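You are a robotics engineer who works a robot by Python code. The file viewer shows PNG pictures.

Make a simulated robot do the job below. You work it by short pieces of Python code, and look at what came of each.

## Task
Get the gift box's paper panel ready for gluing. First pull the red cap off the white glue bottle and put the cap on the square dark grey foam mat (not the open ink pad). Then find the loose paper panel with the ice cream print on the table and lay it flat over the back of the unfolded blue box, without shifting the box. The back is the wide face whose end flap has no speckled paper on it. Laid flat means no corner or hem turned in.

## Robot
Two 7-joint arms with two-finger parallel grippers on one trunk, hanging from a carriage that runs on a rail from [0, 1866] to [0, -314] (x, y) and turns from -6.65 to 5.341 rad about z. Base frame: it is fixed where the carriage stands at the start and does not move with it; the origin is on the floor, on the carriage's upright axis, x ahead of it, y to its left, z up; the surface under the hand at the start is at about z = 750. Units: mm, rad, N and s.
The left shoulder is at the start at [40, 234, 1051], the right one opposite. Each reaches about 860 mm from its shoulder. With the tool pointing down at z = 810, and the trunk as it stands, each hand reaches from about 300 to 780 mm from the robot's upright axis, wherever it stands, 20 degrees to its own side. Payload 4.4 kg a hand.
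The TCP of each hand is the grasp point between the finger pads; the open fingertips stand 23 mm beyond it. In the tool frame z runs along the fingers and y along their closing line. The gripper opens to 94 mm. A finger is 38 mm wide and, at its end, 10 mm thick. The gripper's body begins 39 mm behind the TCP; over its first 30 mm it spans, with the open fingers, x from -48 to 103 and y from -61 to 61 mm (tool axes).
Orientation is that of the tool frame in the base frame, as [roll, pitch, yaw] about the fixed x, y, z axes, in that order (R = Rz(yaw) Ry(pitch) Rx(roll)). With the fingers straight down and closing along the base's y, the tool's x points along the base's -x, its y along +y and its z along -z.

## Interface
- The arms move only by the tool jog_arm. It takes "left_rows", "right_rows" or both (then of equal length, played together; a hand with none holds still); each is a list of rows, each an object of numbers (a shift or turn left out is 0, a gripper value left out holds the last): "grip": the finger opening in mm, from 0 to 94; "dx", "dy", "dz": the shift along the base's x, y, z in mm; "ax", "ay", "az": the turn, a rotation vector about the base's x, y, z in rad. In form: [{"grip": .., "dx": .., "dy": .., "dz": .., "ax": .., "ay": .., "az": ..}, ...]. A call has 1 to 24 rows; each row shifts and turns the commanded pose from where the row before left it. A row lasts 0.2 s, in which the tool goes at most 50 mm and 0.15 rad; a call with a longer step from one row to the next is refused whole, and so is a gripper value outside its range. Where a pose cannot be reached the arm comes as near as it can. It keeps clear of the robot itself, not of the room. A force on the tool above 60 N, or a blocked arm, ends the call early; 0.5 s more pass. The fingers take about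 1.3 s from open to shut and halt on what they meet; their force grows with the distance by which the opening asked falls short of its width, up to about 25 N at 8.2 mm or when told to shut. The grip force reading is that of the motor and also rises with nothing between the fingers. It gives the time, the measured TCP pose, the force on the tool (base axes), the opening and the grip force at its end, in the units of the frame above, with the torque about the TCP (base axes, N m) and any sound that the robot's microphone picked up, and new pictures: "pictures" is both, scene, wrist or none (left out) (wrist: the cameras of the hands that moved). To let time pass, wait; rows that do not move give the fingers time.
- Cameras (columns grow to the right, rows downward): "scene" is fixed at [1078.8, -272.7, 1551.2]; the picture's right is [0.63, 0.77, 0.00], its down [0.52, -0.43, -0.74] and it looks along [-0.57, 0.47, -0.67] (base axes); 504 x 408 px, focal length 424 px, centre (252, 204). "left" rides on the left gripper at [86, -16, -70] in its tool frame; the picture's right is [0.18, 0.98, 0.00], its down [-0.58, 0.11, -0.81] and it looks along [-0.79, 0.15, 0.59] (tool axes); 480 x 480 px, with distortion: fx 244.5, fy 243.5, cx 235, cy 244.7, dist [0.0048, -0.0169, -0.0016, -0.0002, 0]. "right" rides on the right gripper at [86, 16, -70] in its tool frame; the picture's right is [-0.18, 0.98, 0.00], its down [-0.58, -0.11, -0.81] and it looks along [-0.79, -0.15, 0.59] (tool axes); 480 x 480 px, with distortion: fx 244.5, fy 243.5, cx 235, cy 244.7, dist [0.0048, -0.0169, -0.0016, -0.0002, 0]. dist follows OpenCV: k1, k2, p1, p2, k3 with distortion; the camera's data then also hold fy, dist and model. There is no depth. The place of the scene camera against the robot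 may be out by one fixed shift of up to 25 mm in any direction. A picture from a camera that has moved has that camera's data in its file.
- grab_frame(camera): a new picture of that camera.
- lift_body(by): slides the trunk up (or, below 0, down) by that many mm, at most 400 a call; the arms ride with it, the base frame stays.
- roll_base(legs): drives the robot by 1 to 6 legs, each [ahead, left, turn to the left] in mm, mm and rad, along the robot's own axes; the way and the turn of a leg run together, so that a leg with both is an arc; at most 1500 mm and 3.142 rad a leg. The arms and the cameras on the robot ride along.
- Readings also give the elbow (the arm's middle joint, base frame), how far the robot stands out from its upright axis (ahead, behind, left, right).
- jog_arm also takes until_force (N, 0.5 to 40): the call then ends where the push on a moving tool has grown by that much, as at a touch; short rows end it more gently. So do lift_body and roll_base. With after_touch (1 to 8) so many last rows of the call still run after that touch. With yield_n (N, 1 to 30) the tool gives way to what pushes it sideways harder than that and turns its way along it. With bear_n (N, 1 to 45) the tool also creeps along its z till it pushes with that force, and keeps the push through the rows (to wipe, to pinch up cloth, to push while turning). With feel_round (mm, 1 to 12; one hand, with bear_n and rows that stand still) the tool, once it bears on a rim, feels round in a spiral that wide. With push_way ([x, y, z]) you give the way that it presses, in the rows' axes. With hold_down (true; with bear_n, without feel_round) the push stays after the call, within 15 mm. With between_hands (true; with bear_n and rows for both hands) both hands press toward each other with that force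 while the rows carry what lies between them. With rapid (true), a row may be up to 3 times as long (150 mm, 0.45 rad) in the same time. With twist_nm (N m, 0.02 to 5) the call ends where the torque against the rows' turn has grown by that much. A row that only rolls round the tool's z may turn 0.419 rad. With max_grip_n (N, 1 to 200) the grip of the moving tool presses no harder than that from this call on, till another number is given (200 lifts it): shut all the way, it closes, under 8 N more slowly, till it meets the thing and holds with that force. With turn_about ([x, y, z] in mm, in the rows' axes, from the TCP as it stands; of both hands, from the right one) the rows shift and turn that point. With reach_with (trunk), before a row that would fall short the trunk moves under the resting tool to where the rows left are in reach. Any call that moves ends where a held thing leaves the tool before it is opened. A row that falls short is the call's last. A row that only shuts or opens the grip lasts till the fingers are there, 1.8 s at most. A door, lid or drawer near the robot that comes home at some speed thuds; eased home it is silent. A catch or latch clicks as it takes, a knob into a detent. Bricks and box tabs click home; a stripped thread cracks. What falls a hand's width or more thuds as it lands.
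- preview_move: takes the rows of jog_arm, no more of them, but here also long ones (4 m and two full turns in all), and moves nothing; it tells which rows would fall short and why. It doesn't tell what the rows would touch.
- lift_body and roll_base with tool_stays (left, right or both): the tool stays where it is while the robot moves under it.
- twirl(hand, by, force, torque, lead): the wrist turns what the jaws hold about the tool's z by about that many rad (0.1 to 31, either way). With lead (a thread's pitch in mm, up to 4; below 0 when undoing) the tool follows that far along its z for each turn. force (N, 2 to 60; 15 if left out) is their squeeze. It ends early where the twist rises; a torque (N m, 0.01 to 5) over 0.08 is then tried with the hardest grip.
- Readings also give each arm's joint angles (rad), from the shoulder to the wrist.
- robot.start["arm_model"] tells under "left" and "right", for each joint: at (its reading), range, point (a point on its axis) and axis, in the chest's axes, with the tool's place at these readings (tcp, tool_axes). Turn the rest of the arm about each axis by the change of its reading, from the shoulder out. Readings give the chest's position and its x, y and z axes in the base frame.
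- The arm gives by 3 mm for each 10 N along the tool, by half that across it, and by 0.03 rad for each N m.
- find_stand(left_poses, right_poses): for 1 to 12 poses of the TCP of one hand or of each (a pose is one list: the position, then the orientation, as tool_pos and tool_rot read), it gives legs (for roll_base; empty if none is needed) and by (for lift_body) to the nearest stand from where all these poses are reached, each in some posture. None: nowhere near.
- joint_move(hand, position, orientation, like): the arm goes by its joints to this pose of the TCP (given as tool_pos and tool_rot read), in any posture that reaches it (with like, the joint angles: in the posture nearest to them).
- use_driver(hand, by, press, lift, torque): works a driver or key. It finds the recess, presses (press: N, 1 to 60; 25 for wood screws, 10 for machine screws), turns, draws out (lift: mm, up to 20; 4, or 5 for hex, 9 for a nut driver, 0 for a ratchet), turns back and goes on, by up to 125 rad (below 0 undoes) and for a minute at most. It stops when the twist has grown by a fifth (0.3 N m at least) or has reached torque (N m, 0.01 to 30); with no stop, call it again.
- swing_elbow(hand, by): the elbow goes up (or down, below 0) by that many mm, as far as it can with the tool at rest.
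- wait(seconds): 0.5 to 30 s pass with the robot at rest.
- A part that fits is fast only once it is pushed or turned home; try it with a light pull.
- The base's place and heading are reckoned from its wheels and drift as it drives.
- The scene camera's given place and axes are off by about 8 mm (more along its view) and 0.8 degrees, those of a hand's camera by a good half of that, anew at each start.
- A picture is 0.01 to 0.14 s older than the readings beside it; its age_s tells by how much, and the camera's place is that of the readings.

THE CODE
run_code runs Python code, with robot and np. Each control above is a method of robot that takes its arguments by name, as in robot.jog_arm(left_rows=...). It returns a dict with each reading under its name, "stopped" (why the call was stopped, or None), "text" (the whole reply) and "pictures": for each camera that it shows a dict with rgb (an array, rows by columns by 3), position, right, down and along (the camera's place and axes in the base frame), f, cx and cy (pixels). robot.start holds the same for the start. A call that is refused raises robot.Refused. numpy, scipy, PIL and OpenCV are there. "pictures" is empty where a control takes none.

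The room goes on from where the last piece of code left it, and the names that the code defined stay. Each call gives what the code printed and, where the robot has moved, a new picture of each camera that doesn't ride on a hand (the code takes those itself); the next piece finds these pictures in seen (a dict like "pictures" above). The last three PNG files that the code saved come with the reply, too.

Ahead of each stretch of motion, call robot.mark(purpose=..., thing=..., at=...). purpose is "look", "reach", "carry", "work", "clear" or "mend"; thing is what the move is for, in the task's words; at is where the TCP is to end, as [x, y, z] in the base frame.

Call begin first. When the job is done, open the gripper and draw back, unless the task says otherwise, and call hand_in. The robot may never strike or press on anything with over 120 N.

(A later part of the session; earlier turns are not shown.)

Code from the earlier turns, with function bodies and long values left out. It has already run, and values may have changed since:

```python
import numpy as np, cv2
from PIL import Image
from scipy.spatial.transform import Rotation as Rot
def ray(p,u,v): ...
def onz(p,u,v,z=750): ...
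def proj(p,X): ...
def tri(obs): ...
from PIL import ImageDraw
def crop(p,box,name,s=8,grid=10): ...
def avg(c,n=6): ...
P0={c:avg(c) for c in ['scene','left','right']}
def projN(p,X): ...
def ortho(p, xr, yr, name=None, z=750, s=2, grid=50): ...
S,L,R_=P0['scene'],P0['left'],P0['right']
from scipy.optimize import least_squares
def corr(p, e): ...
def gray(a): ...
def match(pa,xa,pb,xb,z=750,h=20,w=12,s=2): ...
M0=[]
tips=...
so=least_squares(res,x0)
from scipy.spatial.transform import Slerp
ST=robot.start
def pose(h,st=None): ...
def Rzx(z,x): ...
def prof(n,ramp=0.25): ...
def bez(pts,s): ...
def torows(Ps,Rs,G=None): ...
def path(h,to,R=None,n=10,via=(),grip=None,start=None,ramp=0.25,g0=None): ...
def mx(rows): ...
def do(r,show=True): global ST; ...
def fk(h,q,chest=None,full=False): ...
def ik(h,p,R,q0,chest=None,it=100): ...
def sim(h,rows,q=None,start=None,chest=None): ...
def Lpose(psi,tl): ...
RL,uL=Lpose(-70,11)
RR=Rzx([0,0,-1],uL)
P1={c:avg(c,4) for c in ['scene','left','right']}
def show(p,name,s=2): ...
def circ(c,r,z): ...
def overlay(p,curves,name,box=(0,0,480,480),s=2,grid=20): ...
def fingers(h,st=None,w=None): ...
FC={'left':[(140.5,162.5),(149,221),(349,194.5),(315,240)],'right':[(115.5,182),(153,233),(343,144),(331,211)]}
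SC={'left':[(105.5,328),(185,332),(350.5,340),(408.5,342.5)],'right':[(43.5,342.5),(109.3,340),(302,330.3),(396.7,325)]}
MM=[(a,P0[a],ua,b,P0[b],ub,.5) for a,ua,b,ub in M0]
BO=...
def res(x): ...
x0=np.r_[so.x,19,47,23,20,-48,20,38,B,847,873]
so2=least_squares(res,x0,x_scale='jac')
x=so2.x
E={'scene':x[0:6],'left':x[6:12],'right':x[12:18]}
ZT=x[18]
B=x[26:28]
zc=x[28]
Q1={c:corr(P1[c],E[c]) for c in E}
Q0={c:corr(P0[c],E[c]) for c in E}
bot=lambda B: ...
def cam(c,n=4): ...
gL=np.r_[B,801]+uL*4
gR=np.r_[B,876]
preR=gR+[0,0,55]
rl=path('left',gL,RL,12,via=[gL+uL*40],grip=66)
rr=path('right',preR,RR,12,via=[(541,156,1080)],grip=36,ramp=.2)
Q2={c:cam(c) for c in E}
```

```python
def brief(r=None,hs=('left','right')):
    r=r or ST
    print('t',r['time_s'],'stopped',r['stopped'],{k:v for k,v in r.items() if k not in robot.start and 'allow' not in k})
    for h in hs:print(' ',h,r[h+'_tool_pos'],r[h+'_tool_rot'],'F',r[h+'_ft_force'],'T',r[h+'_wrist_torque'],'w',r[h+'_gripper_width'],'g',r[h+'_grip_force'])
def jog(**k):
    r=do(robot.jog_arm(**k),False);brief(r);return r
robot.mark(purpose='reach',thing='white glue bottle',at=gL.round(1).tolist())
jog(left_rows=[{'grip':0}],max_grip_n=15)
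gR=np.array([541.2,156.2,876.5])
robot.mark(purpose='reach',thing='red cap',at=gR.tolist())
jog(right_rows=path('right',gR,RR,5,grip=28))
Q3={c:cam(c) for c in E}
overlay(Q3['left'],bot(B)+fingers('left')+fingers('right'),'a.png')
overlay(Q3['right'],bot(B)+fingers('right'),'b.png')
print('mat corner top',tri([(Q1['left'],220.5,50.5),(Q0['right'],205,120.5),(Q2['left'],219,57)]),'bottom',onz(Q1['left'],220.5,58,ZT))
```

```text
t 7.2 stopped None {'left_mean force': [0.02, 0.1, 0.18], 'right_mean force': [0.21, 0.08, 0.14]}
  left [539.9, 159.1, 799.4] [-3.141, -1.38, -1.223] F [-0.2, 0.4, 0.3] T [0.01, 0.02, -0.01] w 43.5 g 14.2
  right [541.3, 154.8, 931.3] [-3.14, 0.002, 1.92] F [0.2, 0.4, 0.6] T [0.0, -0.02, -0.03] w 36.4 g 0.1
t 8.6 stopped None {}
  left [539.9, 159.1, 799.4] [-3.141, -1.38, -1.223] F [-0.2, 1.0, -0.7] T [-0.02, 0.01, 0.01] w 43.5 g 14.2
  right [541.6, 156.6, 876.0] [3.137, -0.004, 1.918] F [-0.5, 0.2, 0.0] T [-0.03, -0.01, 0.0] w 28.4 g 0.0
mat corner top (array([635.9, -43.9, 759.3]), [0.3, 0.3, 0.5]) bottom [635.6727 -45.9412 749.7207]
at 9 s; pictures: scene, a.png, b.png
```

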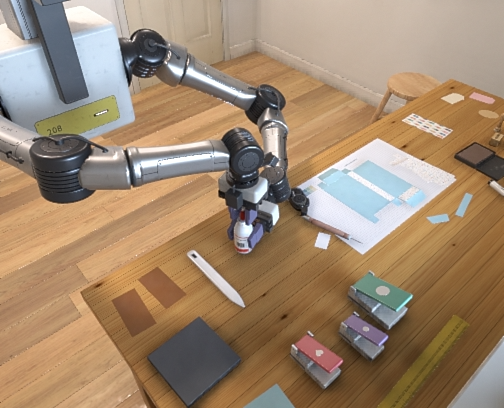

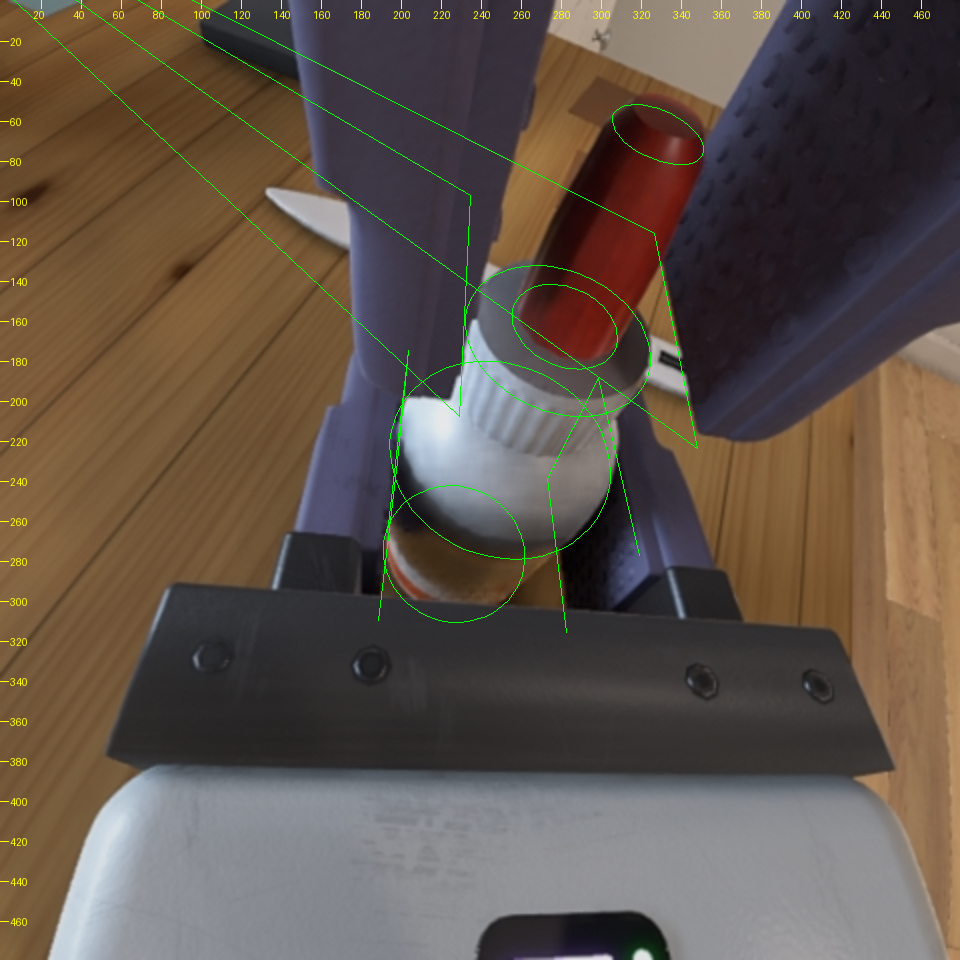

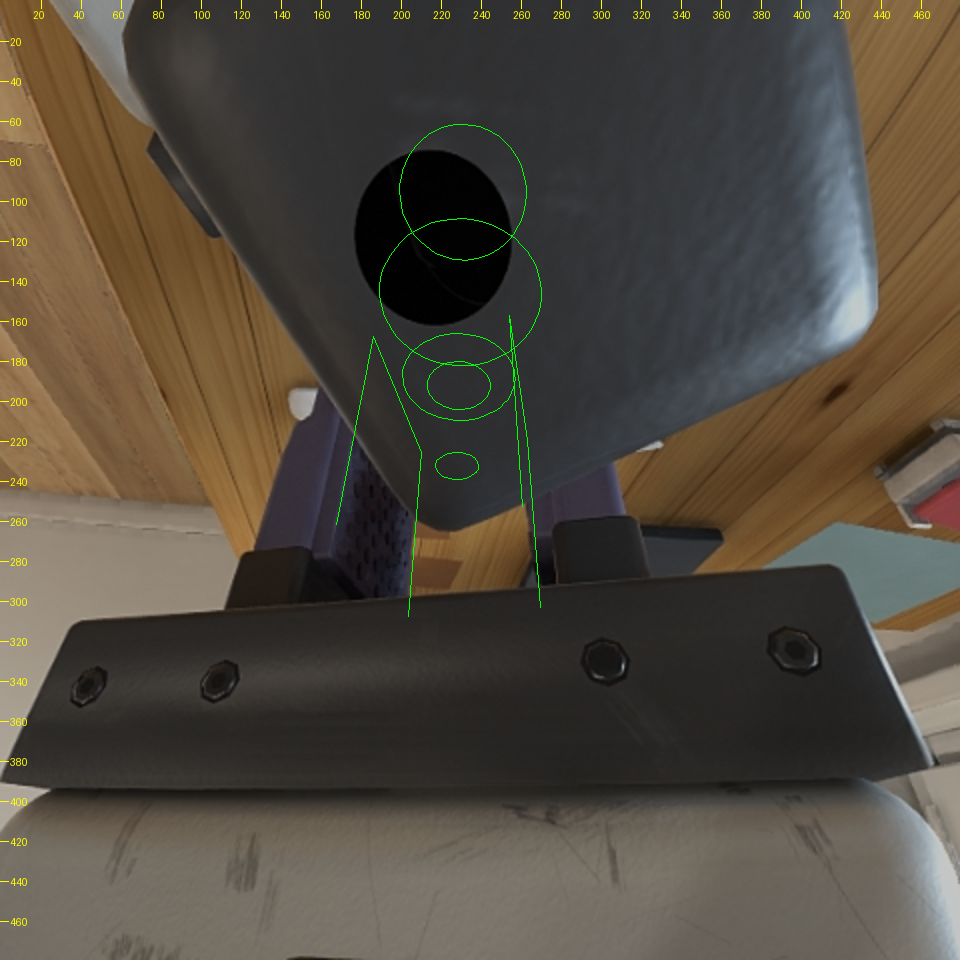

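```python
jog(right_rows=[{'grip':0}])
if 8<ST['right_gripper_width']<17:
    robot.mark(purpose='work',thing='red cap',at=[541.5,156.5,921])
    jog(right_rows=[{'dz':d} for d in(2,3,3,4,4,5,6,7,7,4)])
Q4={c:cam(c) for c in E}
show(Q4['left'],'a.png');show(Q4['right'],'b.png')
```

```text
t 9.6 stopped None {'left_mean force': [1.09, 0.24, 0.36], 'right_mean force': [-0.8, -0.57, 0.11]}
  left [540.3, 159.5, 799.4] [3.131, -1.381, -1.213] F [2.5, 0.6, 0.5] T [-0.02, 0.11, 0.0] w 43.5 g 14.3
  right [541.1, 156.6, 876.0] [3.139, -0.004, 1.918] F [-2.3, 0.3, -0.9] T [-0.06, 0.12, 0.0] w 13.4 g 24.8
t 12.0 stopped None {'heard': 'pop'}
  left [539.9, 159.2, 799.3] [-3.141, -1.381, -1.223] F [0.4, 0.1, 0.6] T [0.01, 0.02, 0.01] w 43.5 g 14.2
  right [541.4, 156.7, 919.1] [3.137, -0.004, 1.918] F [0.4, 0.0, 0.3] T [0.0, 0.02, 0.03] w 13.3 g 24.8
at 12 s; pictures: scene, a.png, b.png
```

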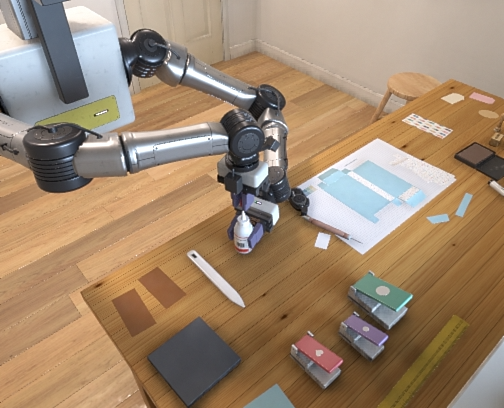

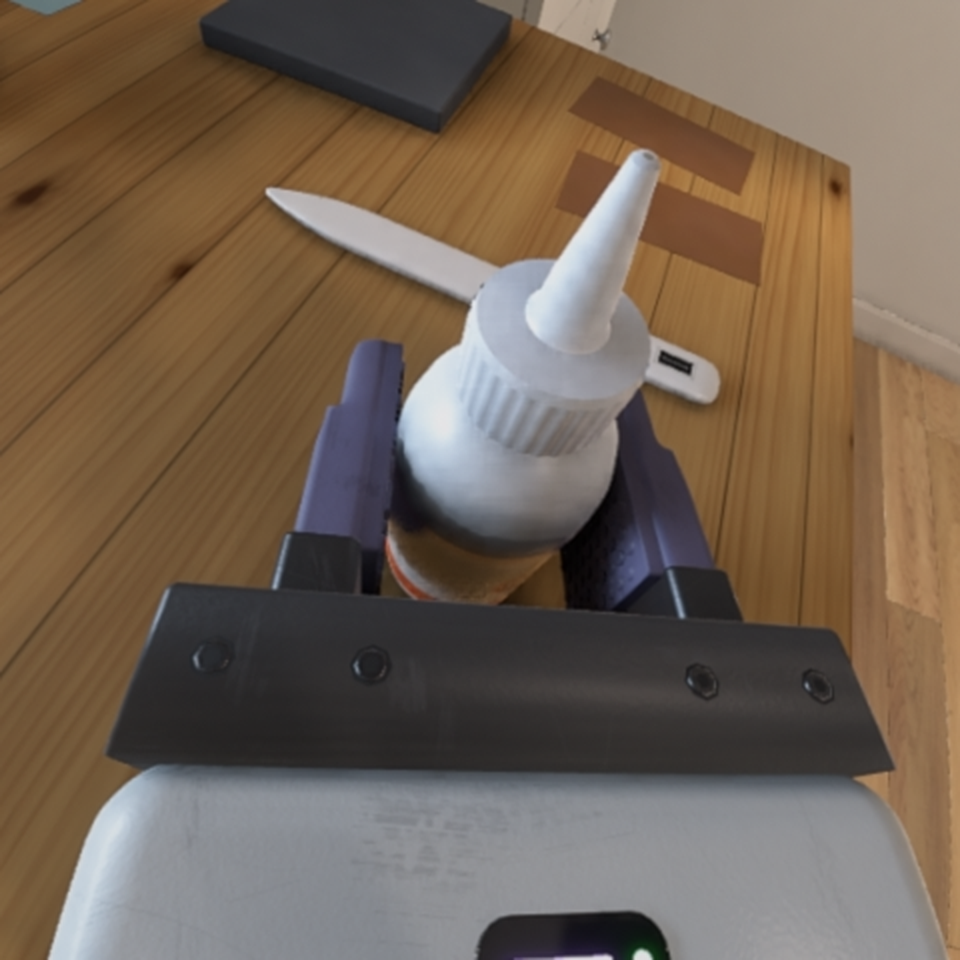

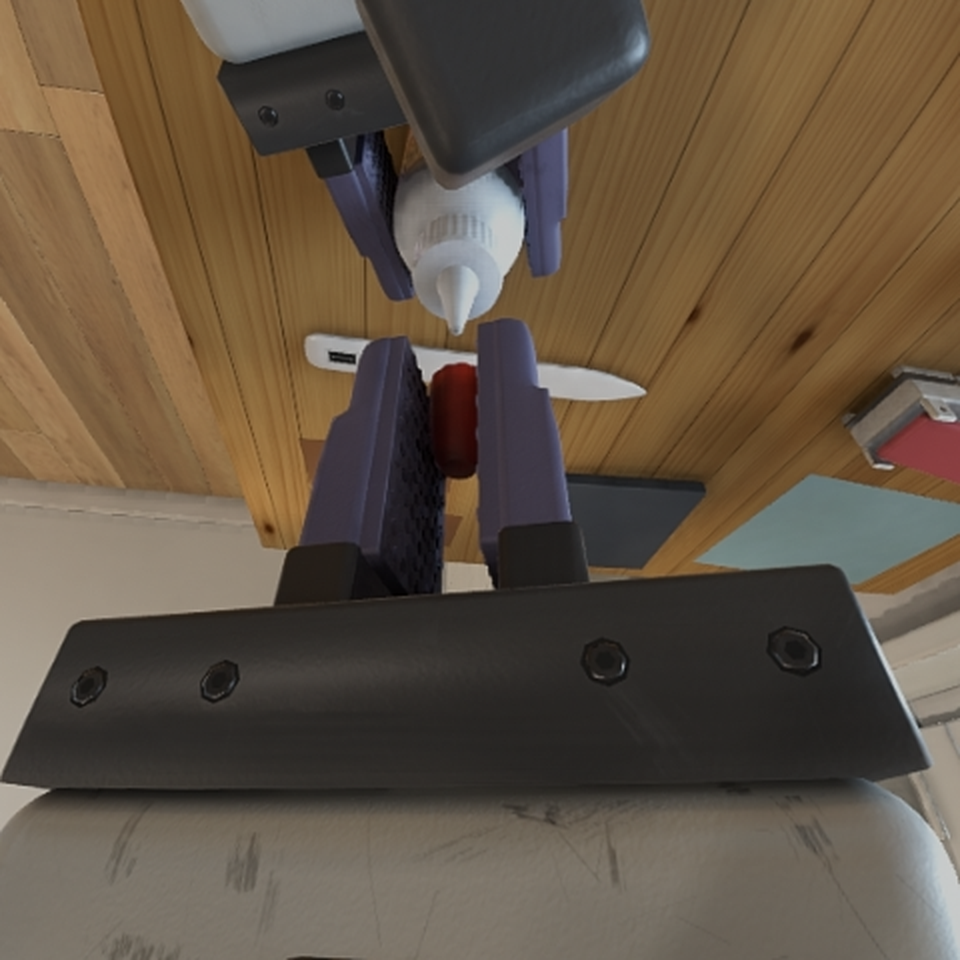

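```python
mc=np.mean([onz(Q0['right'],*u,760) for u in[(205,120.5),(137,137),(168,190),(225,179)]],0);print(mc)
tgt=np.array([mc[0]-8,mc[1]+2,794])
rr=path('right',tgt,RR,13,via=[(600,20,930),(tgt[0],tgt[1],900)])
pl=pose('left')[0]
rl=[{'grip':94}]*5+path('left',pl+uL*85+[0,0,50],RL,8,via=[pl+uL*50+[0,0,8]])
print(mx(rr),robot.preview_move(left_rows=rl,right_rows=rr)['text'])
robot.mark(purpose='carry',thing='red cap',at=[round(tgt[0]),round(tgt[1]),786])
jog(left_rows=rl,right_rows=rr)
Q5={c:cam(c) for c in E}
overlay(Q5['left'],bot(B),'a.png')
p,R=pose('right')
overlay(Q5['right'],[circ(p,7,p[2]-26),circ(p,4.5,p[2]-1.5),circ(p,7,760)]+fingers('right'),'b.png',(140,100,320,280),5)
```

```text
[ 701.9639 -105.0875  760.    ]
(np.float64(37.1), np.float64(0.001)) every row is in reach
t 14.9 stopped None {}
  left [511.1, 239.2, 848.9] [3.139, -1.379, -1.22] F [0.7, 0.2, 0.3] T [-0.01, -0.04, -0.03] w 93.6 g 0.0
  right [694.4, -105.1, 795.6] [-3.138, 0.001, 1.919] F [-0.5, -0.7, 0.2] T [0.0, 0.02, -0.01] w 13.3 g 25.1
at 15 s; pictures: scene, a.png, b.png
```

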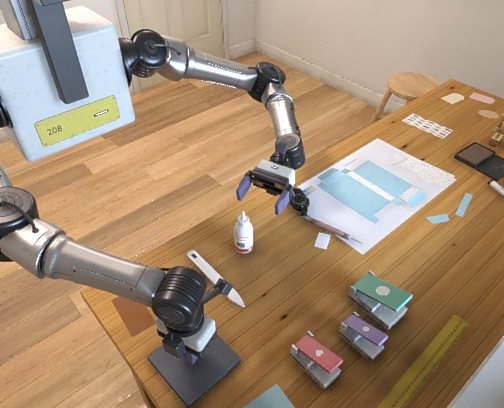

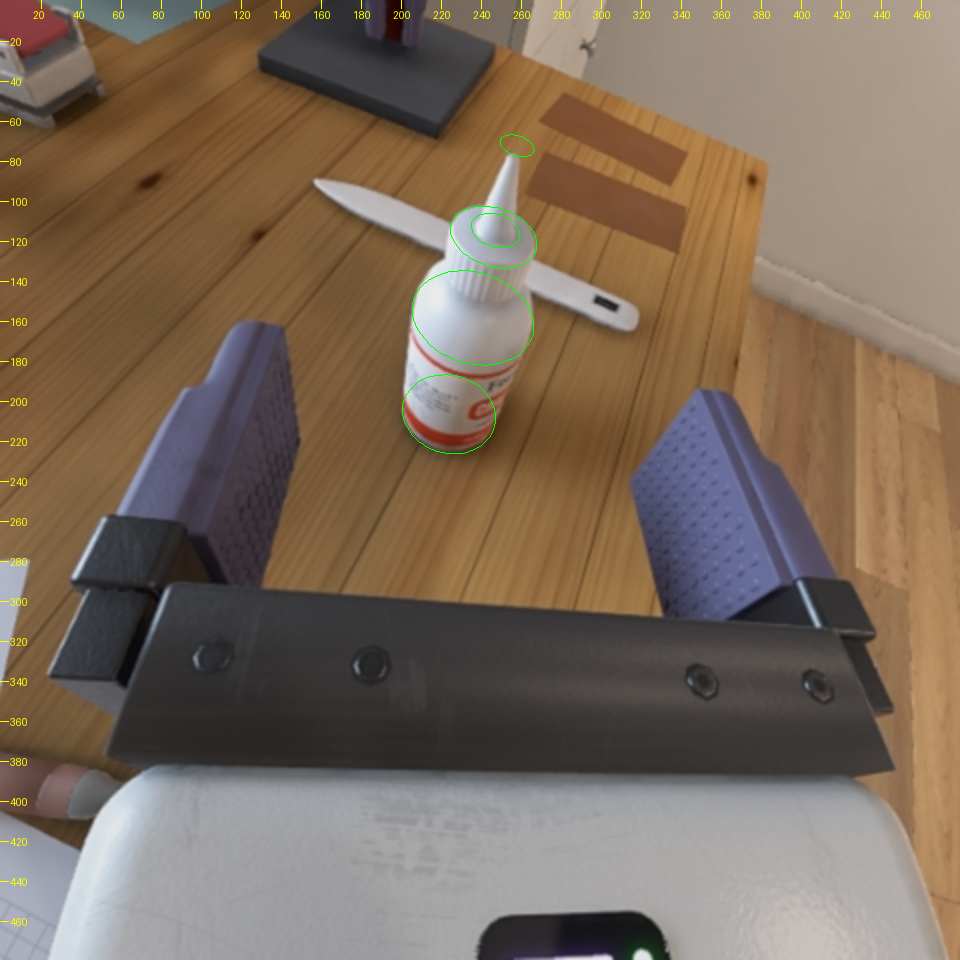

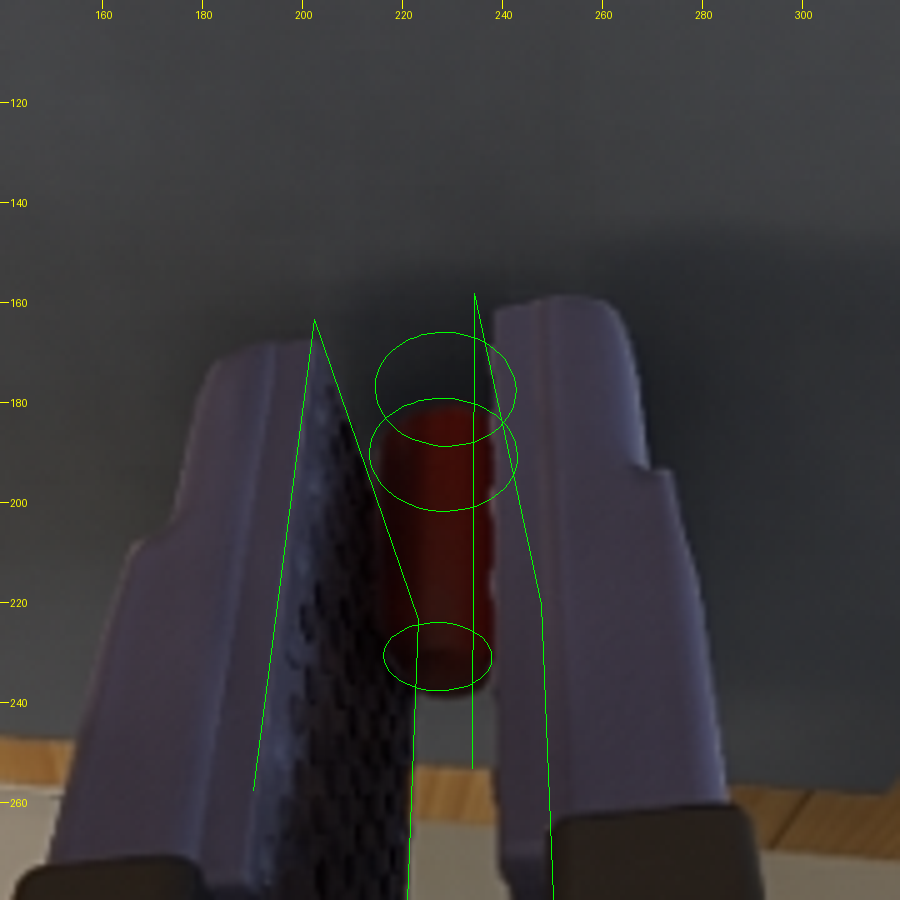

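```python
jog(right_rows=[{'dz':-d} for d in(3,3,2,1.2,1,1,1,1,1,1)],until_force=2)
```

```text
t 16.4 stopped stopped in row 5 (right hand): the force on the tool changed by as much as was asked; the commanded pose now lies on the row's line, as far along as the tool got {'stopped in row 5 (right hand)': "the force on the tool changed by as much as was asked; the commanded pose now lies on the row's line, as far along as the tool got"}
  left [511.2, 239.0, 848.6] [3.137, -1.38, -1.219] F [0.1, -0.3, 0.7] T [0.0, -0.03, 0.01] w 93.6 g 0.0
  right [694.9, -102.8, 788.5] [-3.139, 0.001, 1.921] F [0.0, 0.4, 0.2] T [0.01, -0.02, 0.01] w 13.3 g 24.8
at 16 s; pictures: scene
```

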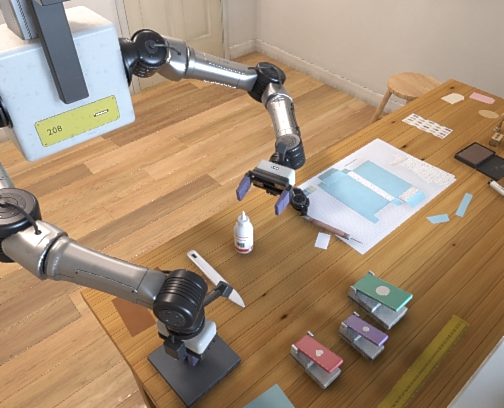

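```python
Q6={c:cam(c,6) for c in E}
def gam(p,g=.55):
    q=dict(p);q['rgb']=(255*(p['rgb']/255.)**g).astype(np.uint8);return q
crop(gam(Q6['left']),(120,0,260,75),'a.png',8)
crop(gam(Q4['left']),(90,0,270,75),'b.png',6)
crop(gam(Q6['right']),(170,130,290,250),'c.png',8)
print([robot.grab_frame(camera='right').get('right_ft_force') for i in range(3)])
```

```text
[None, None, None]
at 16 s; pictures: a.png, b.png, c.png
```

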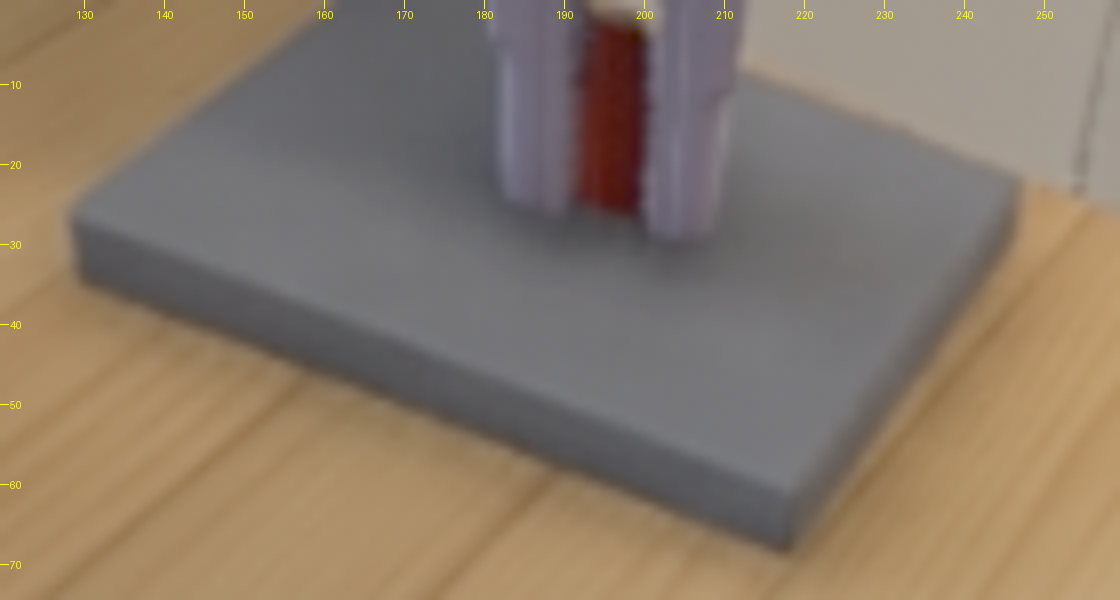

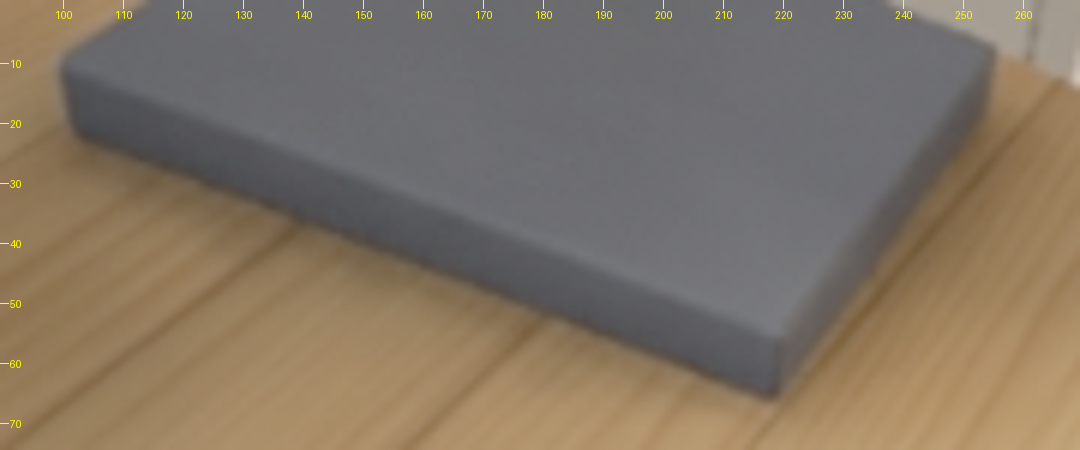

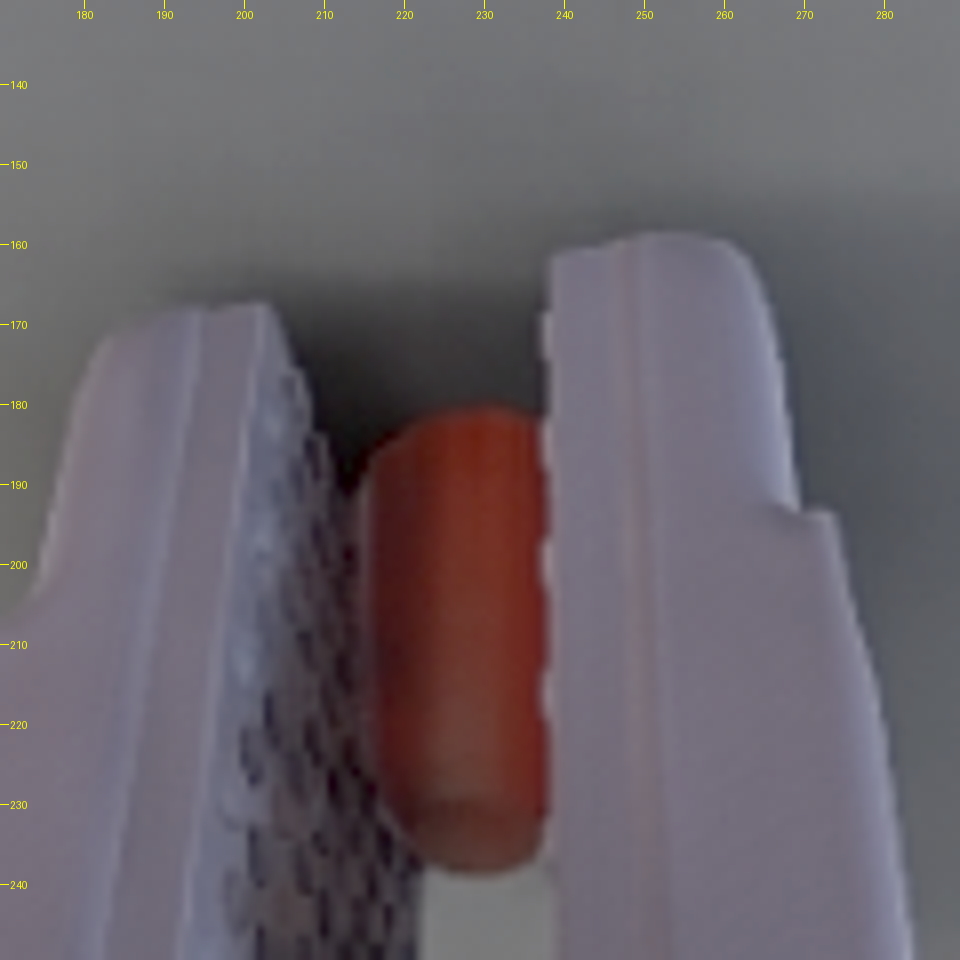

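```python
def hgt(p,ub,ut):
    X=onz(p,*ub,750);o,d=ray(p,*ut);t=((X-o)[:2]@d[:2])/(d[:2]@d[:2]);return X,(o+t*d)[2]
print(hgt(Q4['left'],(218.5,66.3),(219.5,55.3)),hgt(Q4['left'],(102,22),(99.5,10)),hgt(Q6['left'],(218,68.7),(219,60.7)))
o,d=ray(Q6['left'],195.5,26.2);p=pose('right')[0];t=(((p+uL*7)-o)[:2]@d[:2])/(d[:2]@d[:2]);print(o+t*d)
```

```text
(array([635.3149, -45.5437, 750.    ]), np.float64(760.1752262730112)) (array([763.0346, -38.3339, 750.    ]), np.float64(760.2831705795086)) (array([635.2617, -43.7034, 750.    ]), np.float64(760.0008918754252))
[694.0799 -95.4927 761.7693]
at 16 s; pictures: none, as the robot has not moved
```

```python
jog(right_rows=[{'dz':-1.0},{'dz':-0.8}])
crop(S,(392,102,462,148),'a.png',14)
```

```text
t 16.9 stopped None {}
  left [511.3, 238.9, 848.7] [3.141, -1.381, -1.22] F [0.6, 0.1, -0.5] T [-0.02, -0.02, 0.0] w 93.6 g 0.0
  right [694.9, -102.9, 788.4] [-3.138, 0.001, 1.919] F [-2.1, 0.0, 4.3] T [0.0, 0.07, -0.01] w 13.3 g 25.1
at 17 s; pictures: scene, a.png
```

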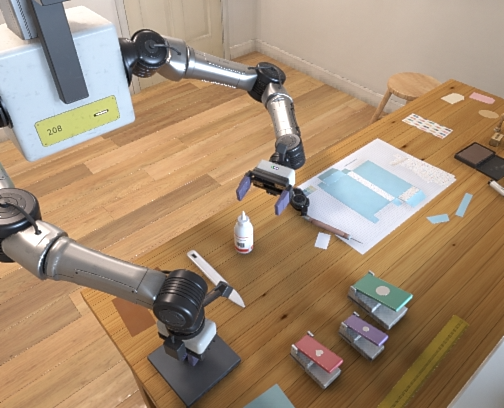

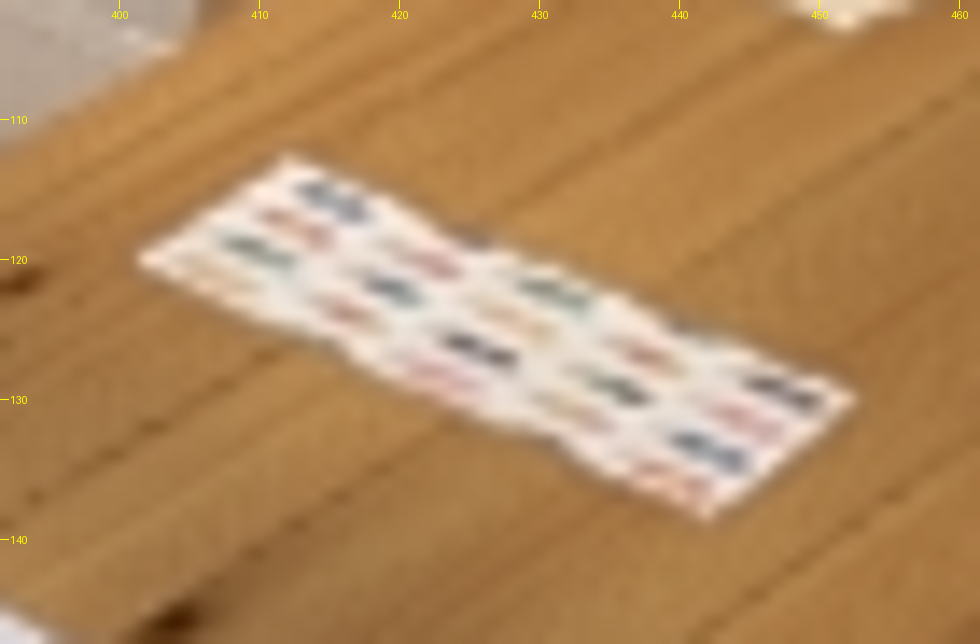

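```python
park=np.array([450,-150,990.]);Rpark=Rzx([0,0,-1],[-0.87,-0.5,0])
p,R=pose('right')
rr=[{'dz':1.0},{'grip':36},{'dz':5},{'dz':14},{'dz':22}]
p1=p+[0,0,42]
n=13;v=np.minimum(1,(n-np.arange(n)-.5)/3.5);s=np.r_[0,np.cumsum(v)/v.sum()].clip(0,1)
Ps=bez([p1,p1+[0,0,130],park],s);Rs=Slerp([0,1],Rot.concatenate([R,Rpark]))(np.r_[0,np.cumsum(np.r_[.6,np.ones(n-2),.6])/(n-.8)].clip(0,1))
rr+=torows(Ps,Rs)
print(mx(rr),robot.preview_move(right_rows=rr)['text'])
robot.mark(purpose='clear',thing='red cap',at=park.tolist())
jog(right_rows=rr)
Q7={c:cam(c) for c in E}
crop(gam(Q7['left']),(120,0,260,75),'a.png',6)
ortho(Q0['left'],(440,780),(400,1060),'b.png',s=2,grid=20)
```

```text
(np.float64(28.7), np.float64(0.143)) every row is in reach
t 21.4 stopped None {}
  left [511.2, 239.0, 848.6] [3.141, -1.381, -1.22] F [-0.4, -0.3, 0.5] T [0.01, -0.01, -0.01] w 93.6 g 0.0
  right [448.7, -149.6, 989.1] [3.141, 0.007, -2.618] F [0.5, -0.1, -0.3] T [0.02, 0.01, -0.01] w 36.3 g 0.1
at 21 s; pictures: scene, a.png, b.png
```

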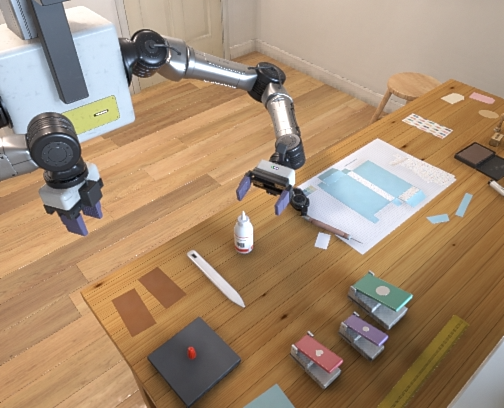

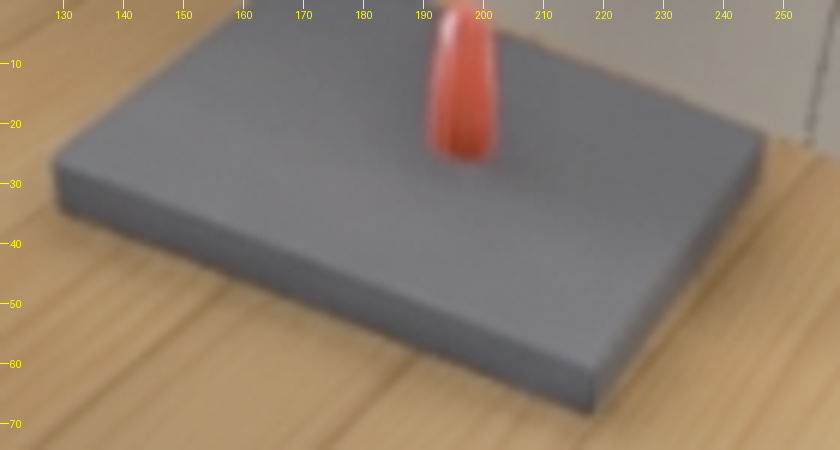

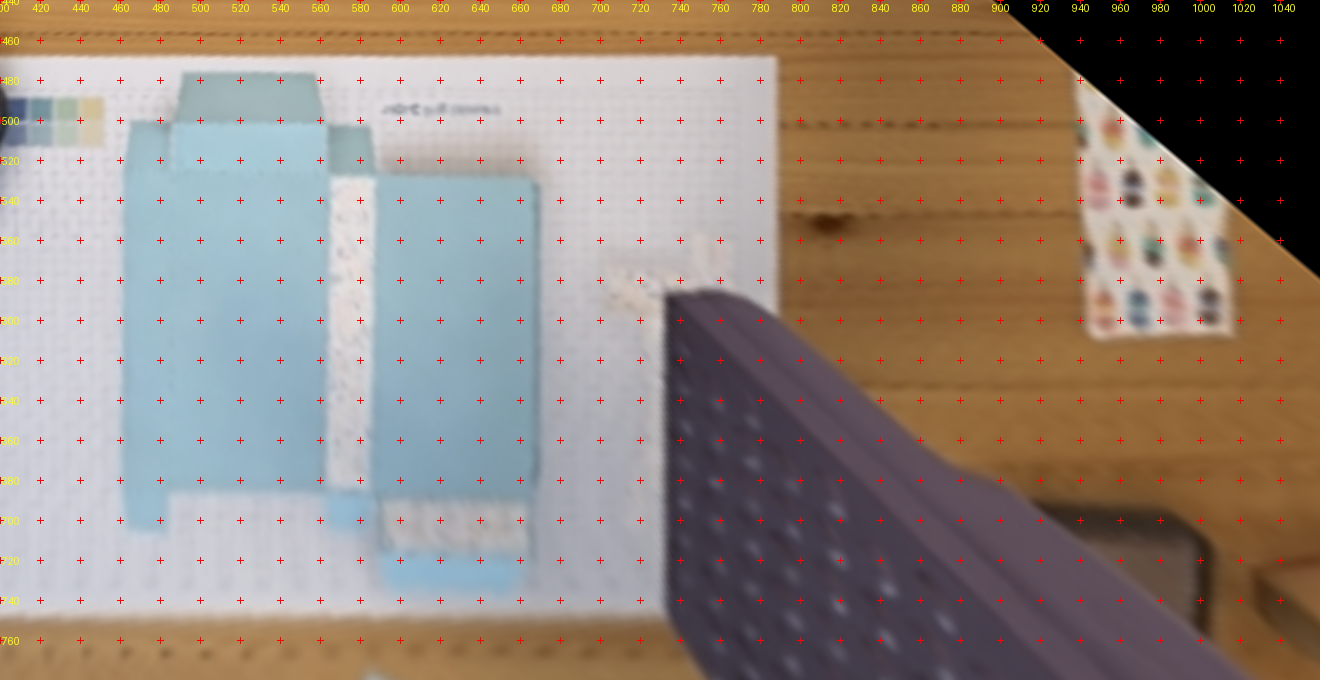

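```python
RD=Rzx([0,0,-1],[-1,0,0]);pw=np.array([492,525,900.])
qn=np.array(ST['left_joint angles'])
qw,e=ik('left',pw,RD,[1.2,1.2,-1.3,1.3,1.7,-1.5,0.6]);print(qw,e,fk('left',qw,full=True)[2][3])
for s in np.linspace(0,1,6):
    f=fk('left',qn+(qw-qn)*s,full=True);print(f[0].round(),f[1][:,2].round(2),f[1][:,0].round(2),f[2][5].round())
print([onz(Q0['scene'],*u,750).round() for u in[(401,120),(412,112.3),(452.8,130),(442,138.8)]])
for by in(430,480):
  for X in[(460,975,773),(600,980,773),(535,524,773),(680,524,773)]:
    q,e=ik('left',np.array(X,float),RD,qw,chest=[0,by,1050]);print(by,X,q.round(2),round(e,3))
```

```text
[ 1.3699  1.2888 -1.2832  1.5837  1.5163 -1.6659  0.284 ] 2.7929016010270866e-06 [ 172.0029  585.9352 1032.8761]
[511. 240. 850.] [ 0.34 -0.92 -0.19] [ 0.07 -0.18  0.98] [457. 389. 880.]
[510. 268. 848.] [ 0.22 -0.89 -0.4 ] [-0.35 -0.46  0.82] [474. 412. 913.]
[511. 314. 847.] [ 0.15 -0.76 -0.63] [-0.68 -0.54  0.5 ] [487. 437. 949.]
[512. 376. 852.] [ 0.1  -0.55 -0.83] [-0.88 -0.44  0.18] [495. 465. 986.]
[507. 449. 869.] [ 0.07 -0.28 -0.96] [-0.98 -0.22 -0.  ] [ 496.  494. 1024.]
[492. 525. 900.] [ 0.  0. -1.] [-1. -0. -0.] [ 492.  525. 1062.]
[array([456., 938., 750.]), array([ 452., 1010.,  750.]), array([ 606., 1015.,  750.]), array([610., 942., 750.])]
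430 (460, 975, 773) [ 1.15  1.35 -1.38  1.59  1.47 -1.35  0.25] 0.0
430 (600, 980, 773) [ 1.26  0.93 -1.35  0.94  1.44 -1.44 -0.01] 0.0
430 (535, 524, 773) [ 1.25  0.47 -1.45  1.63  1.29 -1.57  1.14] 0.0
430 (680, 524, 773) [ 1.33  0.17 -1.41  0.84  1.32 -1.5   0.66] 0.0
480 (460, 975, 773) [ 1.15  1.32 -1.38  1.71  1.44 -1.37  0.4 ] 0.0
480 (600, 980, 773) [ 1.26  0.94 -1.36  1.1   1.43 -1.45  0.15] 0.0
480 (535, 524, 773) [ 1.26  0.35 -1.46  1.56  1.28 -1.57  1.19] 0.0
480 (680, 524, 773) [ 1.34  0.04 -1.42  0.72  1.32 -1.49  0.67] 0.0
at 21 s; pictures: none, as the robot has not moved
```

```python
robot.mark(purpose='reach',thing='paper panel with the ice cream print',at=[531,976,773])
do(robot.joint_move(hand='left',position=pw.tolist(),orientation=RD.as_euler('xyz').tolist(),like=qw.tolist()),False);brief()
Q8={c:cam(c,6) for c in E}
show(Q8['left'],'a.png')
ortho(Q8['left'],(450,760),(400,720),'b.png',s=3,grid=20)
```

```text
t 23.7 stopped None {}
  left [492.4, 525.3, 900.3] [-3.141, -0.001, 3.141] F [0.7, -0.4, -0.4] T [-0.02, 0.0, 0.0] w 93.6 g 0.1
  right [449.2, -149.7, 989.4] [3.14, 0.004, -2.62] F [0.4, 0.7, -0.2] T [-0.01, 0.0, 0.0] w 36.3 g 0.1
at 24 s; pictures: scene, a.png, b.png
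```

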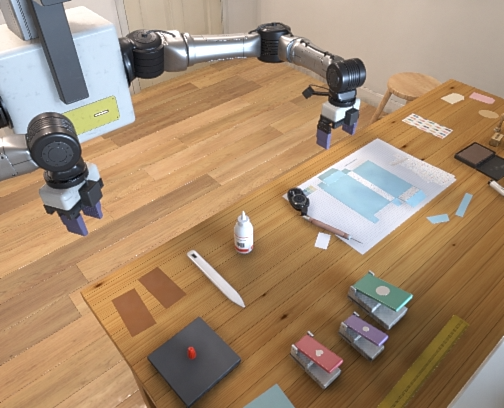

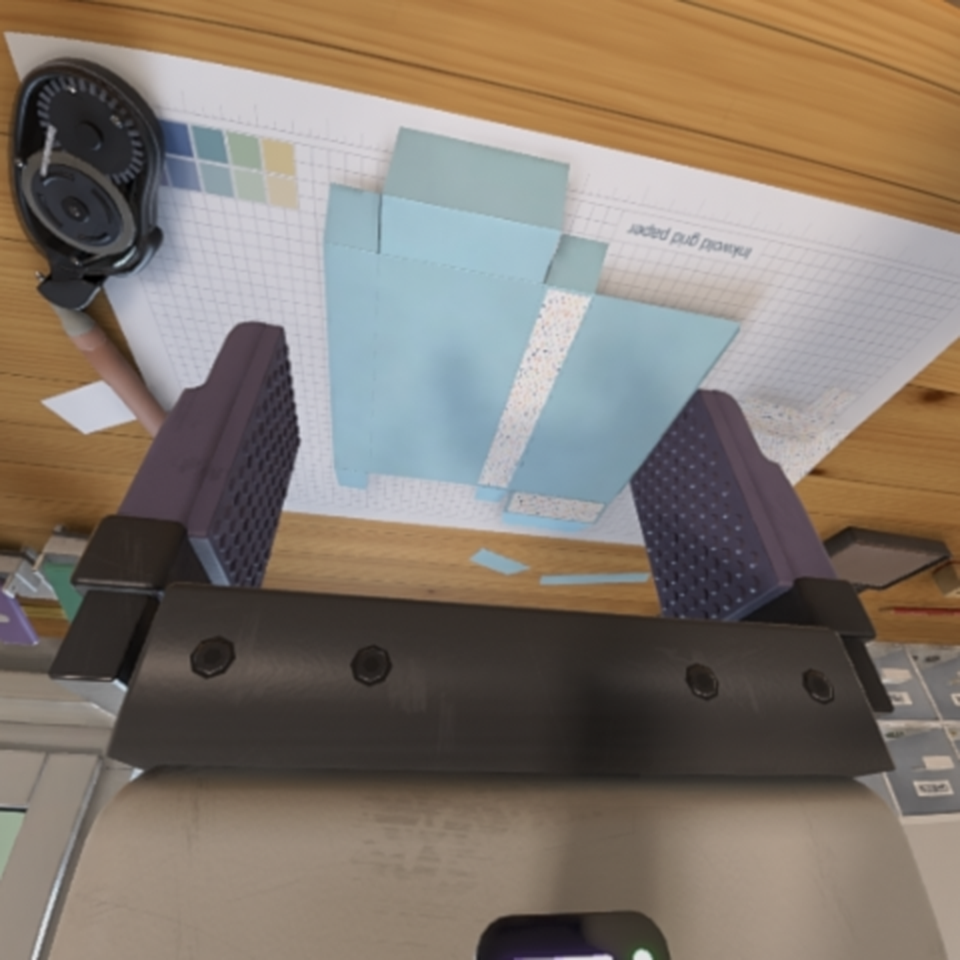

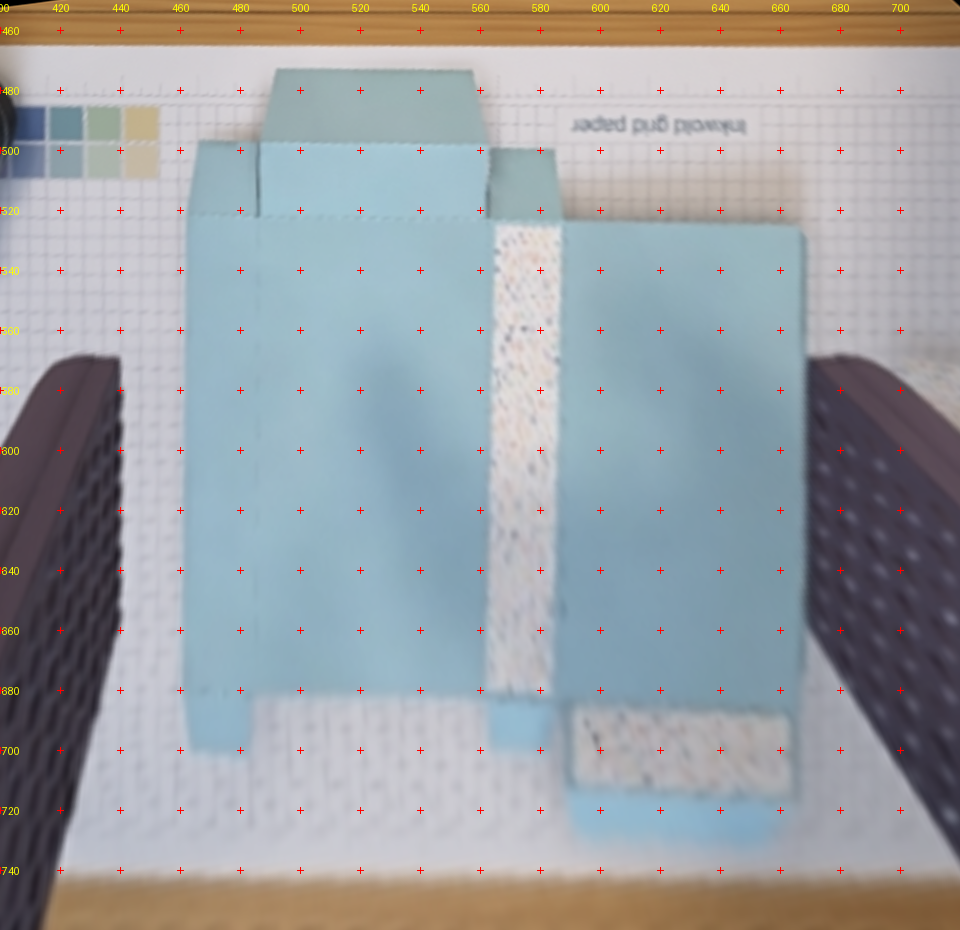

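```python
do(robot.roll_base(legs=[[0,450,0]]))
Q9={c:cam(c,6) for c in E}
show(Q9['left'],'a.png');show(Q9['right'],'c.png')
ortho(Q9['left'],(380,680),(820,1130),'b.png',s=3,grid=20)
```

```text
time_s: 26.8
left_tool_pos: [493.8, 969.9, 900.5]
left_tool_rot: [-3.141, -0.001, 3.141]
left_ft_force: [-1.0, 0.8, -0.2]
left_wrist_torque: [-0.01, -0.02, 0.02]
left_gripper_width: 93.6
left_grip_force: 0.1
left_joint angles: [1.326, 1.283, -1.222, 1.581, 1.506, -1.686, 0.283]
left_elbow: [173.1, 1030.1, 1026.5]
right_tool_pos: [448.0, 295.3, 989.3]
right_tool_rot: [3.14, 0.004, -2.622]
right_ft_force: [-0.1, 0.1, 0.0]
right_wrist_torque: [-0.01, -0.01, 0.0]
right_gripper_width: 36.3
right_grip_force: 0.1
right_joint angles: [1.772, 0.71, -1.515, 2.011, -1.354, 1.669, -2.347]
right_elbow: [337.2, -13.1, 1112.0]
trunk travel left (down, up): [-346.0, 424.0]
robot x, y, heading: [3.3, 442.1, -0.001]
stands out: [540.0, 94.0, 652.0, 522.0]
chest position: [-0.1, 445.1, 1049.2]
chest axes: [[1.0, -0.0013, 0.0], [0.0013, 1.0, 0.0003], [0.0, -0.0003, 1.0]]
at 27 s; pictures: scene, a.png, c.png, b.png
```

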